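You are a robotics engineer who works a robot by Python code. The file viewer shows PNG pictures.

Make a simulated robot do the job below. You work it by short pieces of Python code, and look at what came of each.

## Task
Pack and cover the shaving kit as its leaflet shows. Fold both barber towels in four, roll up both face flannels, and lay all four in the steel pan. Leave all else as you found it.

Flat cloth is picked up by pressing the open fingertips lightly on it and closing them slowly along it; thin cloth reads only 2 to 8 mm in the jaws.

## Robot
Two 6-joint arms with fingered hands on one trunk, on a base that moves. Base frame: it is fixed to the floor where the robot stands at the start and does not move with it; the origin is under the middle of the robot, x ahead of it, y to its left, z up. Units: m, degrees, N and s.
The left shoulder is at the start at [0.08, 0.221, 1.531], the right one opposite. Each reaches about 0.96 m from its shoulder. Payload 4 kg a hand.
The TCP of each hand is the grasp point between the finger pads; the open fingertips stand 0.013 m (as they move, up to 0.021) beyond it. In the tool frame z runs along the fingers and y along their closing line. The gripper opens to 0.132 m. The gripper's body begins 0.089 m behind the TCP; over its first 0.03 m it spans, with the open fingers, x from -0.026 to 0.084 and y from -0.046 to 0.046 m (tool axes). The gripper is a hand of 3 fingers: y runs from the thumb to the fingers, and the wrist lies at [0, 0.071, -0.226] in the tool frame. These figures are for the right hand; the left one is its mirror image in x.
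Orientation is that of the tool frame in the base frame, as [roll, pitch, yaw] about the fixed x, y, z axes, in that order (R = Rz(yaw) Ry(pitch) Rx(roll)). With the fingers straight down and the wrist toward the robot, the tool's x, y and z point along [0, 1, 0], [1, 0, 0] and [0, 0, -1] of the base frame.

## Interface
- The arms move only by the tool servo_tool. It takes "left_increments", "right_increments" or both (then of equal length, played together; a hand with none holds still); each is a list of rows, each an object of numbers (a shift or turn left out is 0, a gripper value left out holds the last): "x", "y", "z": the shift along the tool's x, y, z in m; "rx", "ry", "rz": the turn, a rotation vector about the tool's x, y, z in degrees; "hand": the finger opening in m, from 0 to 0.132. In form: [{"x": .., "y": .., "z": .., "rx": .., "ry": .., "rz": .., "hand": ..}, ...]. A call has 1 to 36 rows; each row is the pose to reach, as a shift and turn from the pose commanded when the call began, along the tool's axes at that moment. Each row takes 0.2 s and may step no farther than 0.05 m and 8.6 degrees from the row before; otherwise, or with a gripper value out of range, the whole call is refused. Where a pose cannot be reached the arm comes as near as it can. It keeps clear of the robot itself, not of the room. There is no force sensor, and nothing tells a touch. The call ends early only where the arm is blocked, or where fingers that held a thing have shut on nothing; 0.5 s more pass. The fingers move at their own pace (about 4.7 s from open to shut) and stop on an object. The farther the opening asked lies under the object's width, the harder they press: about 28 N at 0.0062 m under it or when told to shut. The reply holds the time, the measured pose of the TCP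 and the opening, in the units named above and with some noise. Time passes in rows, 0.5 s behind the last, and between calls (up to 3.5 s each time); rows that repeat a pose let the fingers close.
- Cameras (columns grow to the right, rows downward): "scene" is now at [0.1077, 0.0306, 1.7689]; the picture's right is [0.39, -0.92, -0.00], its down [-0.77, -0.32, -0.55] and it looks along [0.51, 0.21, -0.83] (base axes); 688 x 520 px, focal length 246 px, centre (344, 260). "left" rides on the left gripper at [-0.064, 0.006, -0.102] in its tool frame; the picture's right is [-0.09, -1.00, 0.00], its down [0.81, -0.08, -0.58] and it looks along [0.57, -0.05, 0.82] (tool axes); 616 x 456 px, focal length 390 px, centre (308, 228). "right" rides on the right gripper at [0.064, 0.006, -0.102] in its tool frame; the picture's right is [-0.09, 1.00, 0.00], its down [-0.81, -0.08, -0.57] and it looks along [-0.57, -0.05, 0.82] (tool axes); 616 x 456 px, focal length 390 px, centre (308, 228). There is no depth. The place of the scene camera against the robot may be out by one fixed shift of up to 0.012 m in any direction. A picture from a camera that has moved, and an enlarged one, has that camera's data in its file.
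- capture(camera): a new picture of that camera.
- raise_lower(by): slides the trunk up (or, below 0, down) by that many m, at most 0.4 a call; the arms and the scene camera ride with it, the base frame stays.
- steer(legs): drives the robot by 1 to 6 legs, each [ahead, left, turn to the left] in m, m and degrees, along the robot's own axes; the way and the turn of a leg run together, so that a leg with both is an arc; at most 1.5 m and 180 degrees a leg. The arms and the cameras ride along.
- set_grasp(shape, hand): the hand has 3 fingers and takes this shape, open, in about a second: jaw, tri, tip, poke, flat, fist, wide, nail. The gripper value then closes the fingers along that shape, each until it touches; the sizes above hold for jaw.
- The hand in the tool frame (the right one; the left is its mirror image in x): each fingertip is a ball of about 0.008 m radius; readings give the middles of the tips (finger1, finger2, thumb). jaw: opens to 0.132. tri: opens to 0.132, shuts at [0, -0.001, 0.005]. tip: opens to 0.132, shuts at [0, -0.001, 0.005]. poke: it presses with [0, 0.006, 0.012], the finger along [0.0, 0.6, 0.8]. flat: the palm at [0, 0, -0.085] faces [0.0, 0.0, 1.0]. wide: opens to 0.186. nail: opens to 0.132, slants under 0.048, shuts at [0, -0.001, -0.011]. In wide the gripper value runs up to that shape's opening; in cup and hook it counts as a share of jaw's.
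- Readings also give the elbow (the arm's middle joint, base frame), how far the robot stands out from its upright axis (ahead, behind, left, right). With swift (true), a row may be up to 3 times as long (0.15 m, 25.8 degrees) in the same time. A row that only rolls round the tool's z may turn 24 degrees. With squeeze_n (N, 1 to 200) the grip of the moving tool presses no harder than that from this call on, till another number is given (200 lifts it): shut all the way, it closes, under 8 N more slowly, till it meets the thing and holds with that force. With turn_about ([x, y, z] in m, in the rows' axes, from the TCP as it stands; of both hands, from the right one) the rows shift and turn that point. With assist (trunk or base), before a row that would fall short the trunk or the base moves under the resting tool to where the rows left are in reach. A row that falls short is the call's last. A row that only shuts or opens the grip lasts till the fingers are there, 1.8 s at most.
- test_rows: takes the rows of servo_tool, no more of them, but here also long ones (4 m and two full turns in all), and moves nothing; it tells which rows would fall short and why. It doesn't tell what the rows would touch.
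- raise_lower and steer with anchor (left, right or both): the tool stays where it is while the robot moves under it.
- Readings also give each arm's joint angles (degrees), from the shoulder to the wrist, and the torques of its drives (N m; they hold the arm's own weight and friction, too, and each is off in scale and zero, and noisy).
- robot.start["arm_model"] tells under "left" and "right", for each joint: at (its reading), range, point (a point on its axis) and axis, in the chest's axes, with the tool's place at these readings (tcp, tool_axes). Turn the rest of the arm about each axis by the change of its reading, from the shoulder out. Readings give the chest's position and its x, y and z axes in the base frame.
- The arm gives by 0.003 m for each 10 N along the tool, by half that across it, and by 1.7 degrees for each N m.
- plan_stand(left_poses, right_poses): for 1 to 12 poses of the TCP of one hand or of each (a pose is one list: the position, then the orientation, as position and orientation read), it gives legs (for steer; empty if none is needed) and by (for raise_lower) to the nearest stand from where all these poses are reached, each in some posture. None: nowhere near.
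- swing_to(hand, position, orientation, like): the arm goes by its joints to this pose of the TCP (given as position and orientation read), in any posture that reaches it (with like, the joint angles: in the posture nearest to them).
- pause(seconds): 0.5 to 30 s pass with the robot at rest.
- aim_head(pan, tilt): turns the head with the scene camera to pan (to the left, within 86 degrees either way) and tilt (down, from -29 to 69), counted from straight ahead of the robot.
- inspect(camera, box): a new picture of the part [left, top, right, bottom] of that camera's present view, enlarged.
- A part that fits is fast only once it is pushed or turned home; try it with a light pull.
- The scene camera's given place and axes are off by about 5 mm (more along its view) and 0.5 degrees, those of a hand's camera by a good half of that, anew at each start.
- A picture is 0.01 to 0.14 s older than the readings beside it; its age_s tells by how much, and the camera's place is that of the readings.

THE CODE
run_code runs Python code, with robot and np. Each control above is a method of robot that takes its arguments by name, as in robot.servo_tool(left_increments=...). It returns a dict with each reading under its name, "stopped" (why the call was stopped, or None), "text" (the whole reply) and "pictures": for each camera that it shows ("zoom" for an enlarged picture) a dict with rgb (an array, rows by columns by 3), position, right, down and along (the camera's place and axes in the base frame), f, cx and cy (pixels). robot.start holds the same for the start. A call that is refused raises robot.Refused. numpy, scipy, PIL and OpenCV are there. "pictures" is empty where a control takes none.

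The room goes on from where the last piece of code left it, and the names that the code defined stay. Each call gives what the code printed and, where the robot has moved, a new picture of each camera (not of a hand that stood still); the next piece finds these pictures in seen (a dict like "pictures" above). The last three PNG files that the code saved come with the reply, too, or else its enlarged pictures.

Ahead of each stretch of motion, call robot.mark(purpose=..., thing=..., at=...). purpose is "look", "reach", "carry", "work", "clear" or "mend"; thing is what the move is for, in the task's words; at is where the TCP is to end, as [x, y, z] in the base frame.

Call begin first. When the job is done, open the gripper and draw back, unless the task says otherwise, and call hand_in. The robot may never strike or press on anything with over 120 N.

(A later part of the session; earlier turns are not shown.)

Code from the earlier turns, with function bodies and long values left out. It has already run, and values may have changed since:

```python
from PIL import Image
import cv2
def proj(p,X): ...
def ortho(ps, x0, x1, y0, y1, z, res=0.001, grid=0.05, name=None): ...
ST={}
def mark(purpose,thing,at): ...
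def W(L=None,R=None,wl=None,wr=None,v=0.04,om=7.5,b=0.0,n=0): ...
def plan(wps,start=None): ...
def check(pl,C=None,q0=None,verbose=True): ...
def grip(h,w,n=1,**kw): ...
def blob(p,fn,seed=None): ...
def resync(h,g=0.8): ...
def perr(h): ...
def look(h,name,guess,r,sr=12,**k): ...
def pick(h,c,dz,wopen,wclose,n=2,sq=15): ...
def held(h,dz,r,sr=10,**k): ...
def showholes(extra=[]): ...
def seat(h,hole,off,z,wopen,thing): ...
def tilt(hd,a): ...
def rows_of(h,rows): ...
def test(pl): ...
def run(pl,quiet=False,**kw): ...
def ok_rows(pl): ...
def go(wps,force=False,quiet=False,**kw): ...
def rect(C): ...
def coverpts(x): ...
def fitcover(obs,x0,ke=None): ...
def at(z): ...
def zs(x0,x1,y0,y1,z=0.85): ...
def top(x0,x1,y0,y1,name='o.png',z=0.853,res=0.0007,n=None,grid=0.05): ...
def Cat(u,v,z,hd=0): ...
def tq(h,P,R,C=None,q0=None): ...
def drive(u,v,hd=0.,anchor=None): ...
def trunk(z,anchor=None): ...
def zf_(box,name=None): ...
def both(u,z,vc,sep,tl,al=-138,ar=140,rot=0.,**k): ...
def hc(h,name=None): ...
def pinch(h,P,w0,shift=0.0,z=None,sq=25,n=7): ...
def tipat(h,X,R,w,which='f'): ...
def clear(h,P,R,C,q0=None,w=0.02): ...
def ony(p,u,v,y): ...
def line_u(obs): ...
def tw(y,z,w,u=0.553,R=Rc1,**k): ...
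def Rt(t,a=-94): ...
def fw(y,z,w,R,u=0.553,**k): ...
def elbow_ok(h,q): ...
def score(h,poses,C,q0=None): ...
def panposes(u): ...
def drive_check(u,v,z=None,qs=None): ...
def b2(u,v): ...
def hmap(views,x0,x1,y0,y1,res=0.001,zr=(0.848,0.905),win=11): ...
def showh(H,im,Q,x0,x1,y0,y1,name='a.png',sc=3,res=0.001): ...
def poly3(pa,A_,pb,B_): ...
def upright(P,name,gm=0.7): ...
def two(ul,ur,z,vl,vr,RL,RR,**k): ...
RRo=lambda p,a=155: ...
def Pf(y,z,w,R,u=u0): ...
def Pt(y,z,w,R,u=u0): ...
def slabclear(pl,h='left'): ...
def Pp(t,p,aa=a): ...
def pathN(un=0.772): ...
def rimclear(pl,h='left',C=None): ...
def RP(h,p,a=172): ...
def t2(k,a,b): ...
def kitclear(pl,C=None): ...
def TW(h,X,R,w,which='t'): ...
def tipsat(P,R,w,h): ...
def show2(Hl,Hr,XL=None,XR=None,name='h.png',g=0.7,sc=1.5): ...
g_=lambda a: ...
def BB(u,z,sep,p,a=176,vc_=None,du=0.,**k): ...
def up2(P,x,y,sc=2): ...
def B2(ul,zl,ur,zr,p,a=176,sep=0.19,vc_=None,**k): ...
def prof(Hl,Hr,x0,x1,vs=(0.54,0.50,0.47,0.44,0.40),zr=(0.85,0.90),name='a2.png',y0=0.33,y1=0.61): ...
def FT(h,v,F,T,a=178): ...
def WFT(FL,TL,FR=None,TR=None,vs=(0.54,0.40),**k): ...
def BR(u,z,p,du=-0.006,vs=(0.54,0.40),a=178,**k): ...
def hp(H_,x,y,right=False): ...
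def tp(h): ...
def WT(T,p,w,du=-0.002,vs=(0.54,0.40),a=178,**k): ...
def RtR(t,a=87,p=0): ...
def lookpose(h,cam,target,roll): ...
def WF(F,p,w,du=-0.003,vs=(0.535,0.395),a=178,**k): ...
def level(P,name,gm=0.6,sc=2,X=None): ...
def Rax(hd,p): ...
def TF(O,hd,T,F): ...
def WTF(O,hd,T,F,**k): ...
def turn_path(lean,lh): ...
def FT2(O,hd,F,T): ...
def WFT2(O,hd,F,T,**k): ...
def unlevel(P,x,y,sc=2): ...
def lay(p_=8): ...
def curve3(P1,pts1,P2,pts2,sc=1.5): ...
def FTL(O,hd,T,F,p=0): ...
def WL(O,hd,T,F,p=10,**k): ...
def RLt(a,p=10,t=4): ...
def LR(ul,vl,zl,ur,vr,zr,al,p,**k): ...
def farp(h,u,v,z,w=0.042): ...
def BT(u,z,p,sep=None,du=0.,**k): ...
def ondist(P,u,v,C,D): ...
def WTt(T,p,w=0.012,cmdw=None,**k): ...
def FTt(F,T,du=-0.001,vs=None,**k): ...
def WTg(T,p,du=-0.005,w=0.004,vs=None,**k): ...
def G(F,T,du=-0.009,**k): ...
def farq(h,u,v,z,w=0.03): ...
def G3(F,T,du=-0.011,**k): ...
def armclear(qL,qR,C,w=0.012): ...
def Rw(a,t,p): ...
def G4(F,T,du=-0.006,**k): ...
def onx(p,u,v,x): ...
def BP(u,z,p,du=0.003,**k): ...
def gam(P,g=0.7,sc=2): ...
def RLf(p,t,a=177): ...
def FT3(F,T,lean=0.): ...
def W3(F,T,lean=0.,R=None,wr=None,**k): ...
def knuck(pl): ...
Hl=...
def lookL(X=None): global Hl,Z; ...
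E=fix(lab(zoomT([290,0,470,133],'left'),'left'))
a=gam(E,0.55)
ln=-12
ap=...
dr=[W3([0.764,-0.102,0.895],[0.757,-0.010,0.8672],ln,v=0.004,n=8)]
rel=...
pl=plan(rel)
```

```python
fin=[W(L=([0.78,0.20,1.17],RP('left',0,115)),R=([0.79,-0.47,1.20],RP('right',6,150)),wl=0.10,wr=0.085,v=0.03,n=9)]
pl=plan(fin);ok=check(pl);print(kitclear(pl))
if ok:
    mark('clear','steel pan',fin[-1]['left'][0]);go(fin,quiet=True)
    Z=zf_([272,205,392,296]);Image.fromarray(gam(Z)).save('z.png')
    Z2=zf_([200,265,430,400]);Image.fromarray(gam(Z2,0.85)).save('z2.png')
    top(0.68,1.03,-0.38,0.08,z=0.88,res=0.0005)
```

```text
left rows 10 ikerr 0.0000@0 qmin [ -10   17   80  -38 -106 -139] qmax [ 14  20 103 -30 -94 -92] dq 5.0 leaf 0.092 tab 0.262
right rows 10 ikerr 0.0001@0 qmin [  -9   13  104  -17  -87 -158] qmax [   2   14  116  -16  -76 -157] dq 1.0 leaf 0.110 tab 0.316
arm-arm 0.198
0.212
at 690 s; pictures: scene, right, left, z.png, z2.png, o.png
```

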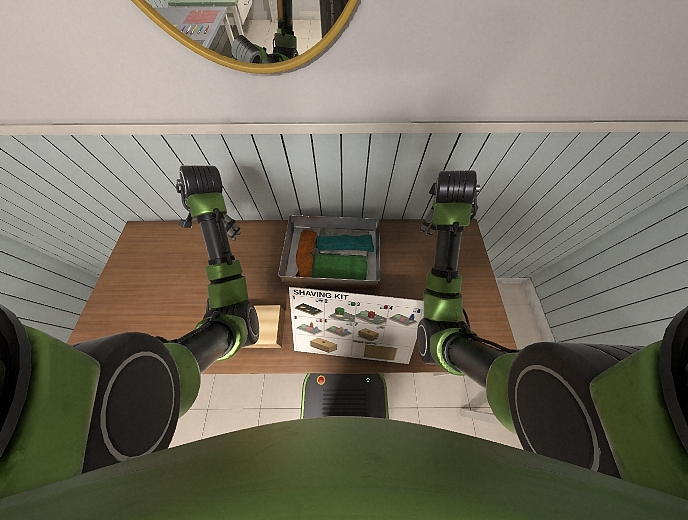

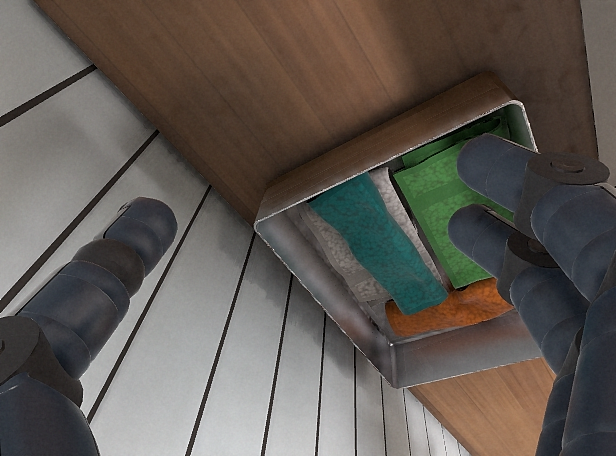

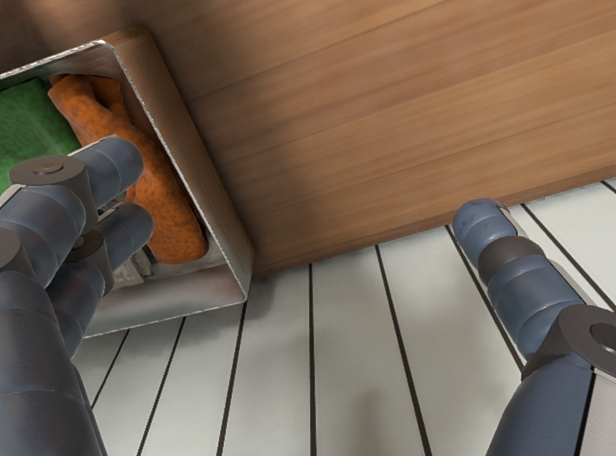

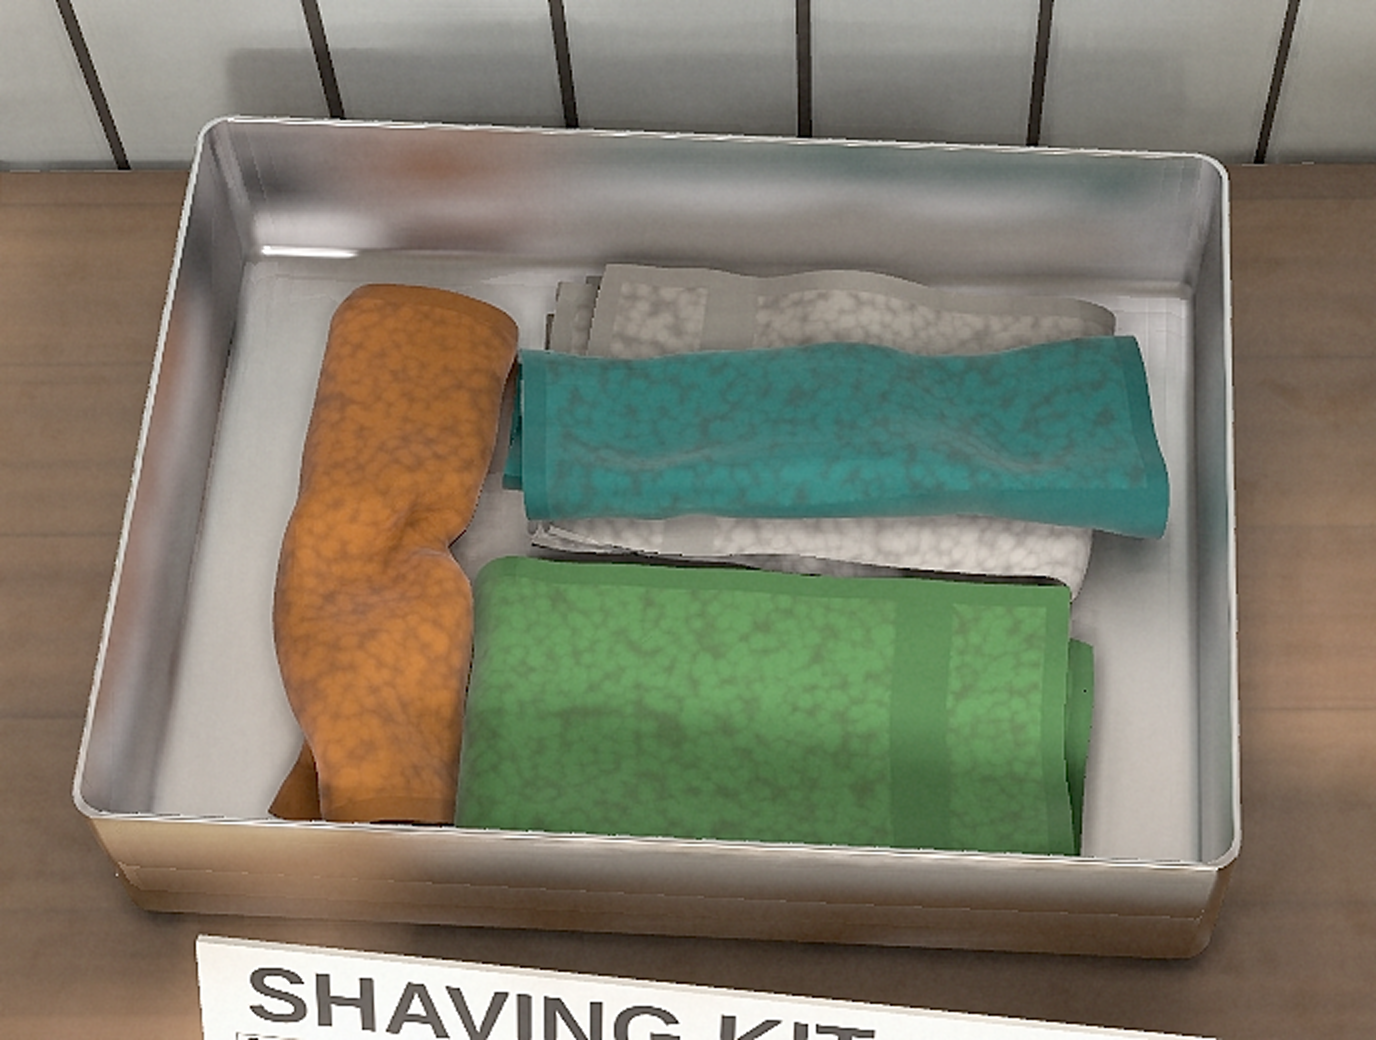

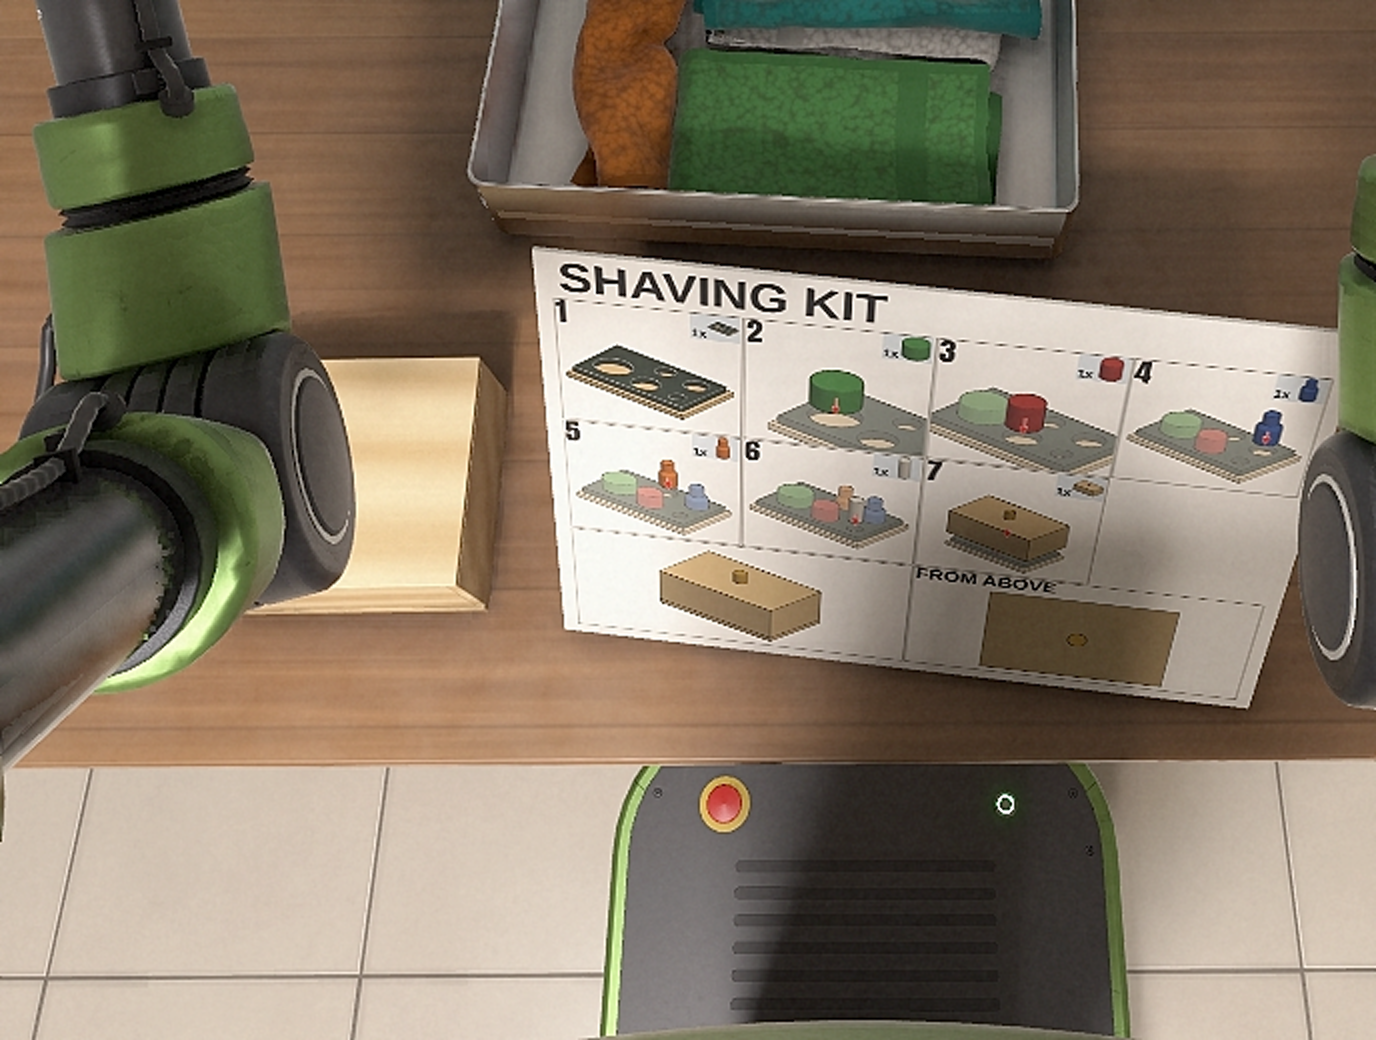

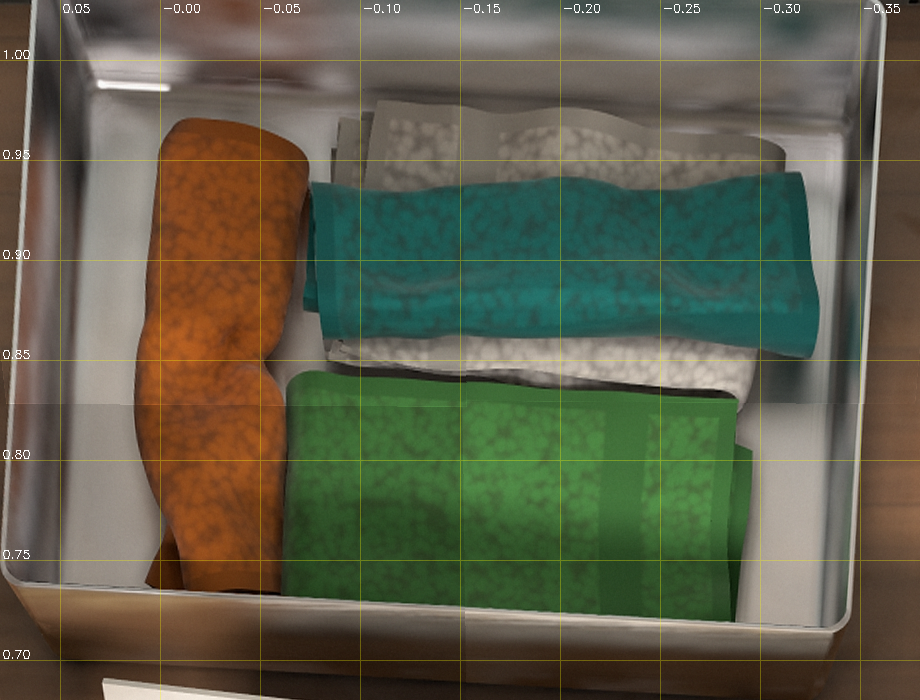

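```python
Z3=zf_([200,200,440,381]);a=gam(Z3,0.85)
K=np.array([[1.006,0.043,0.94],[0.985,-0.352,0.94],[0.692,-0.335,0.94],[0.712,0.061,0.94],[0.599,-0.028,1.113],[0.553,-0.446,1.113],[0.594,0.04,0.94],[0.458,0.04,0.94]])
for uv in proj(Z3,K): cv2.circle(a,(int(uv[0]*2),int(uv[1]*2)),4,(255,0,0),-1)
Image.fromarray(a).save('z.png'); print(ST['left_gripper_width'], ST['right_gripper_width'])
```

```text
0.099 0.085
at 690 s; pictures: z.png
```

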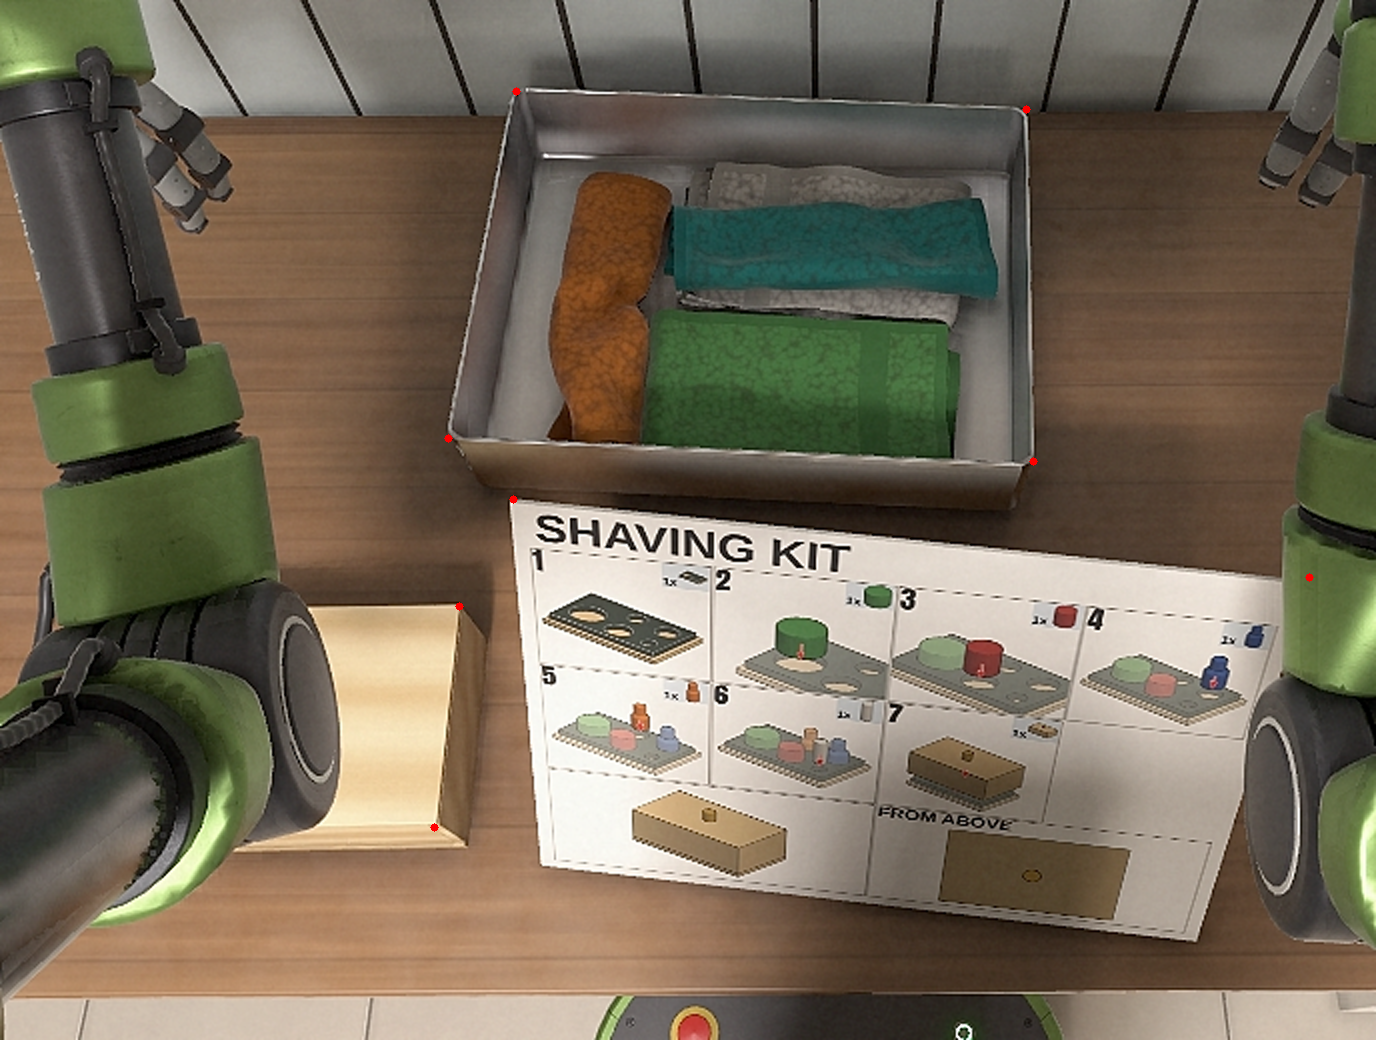

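Request:
hand_in()

```text
Handed in.
```

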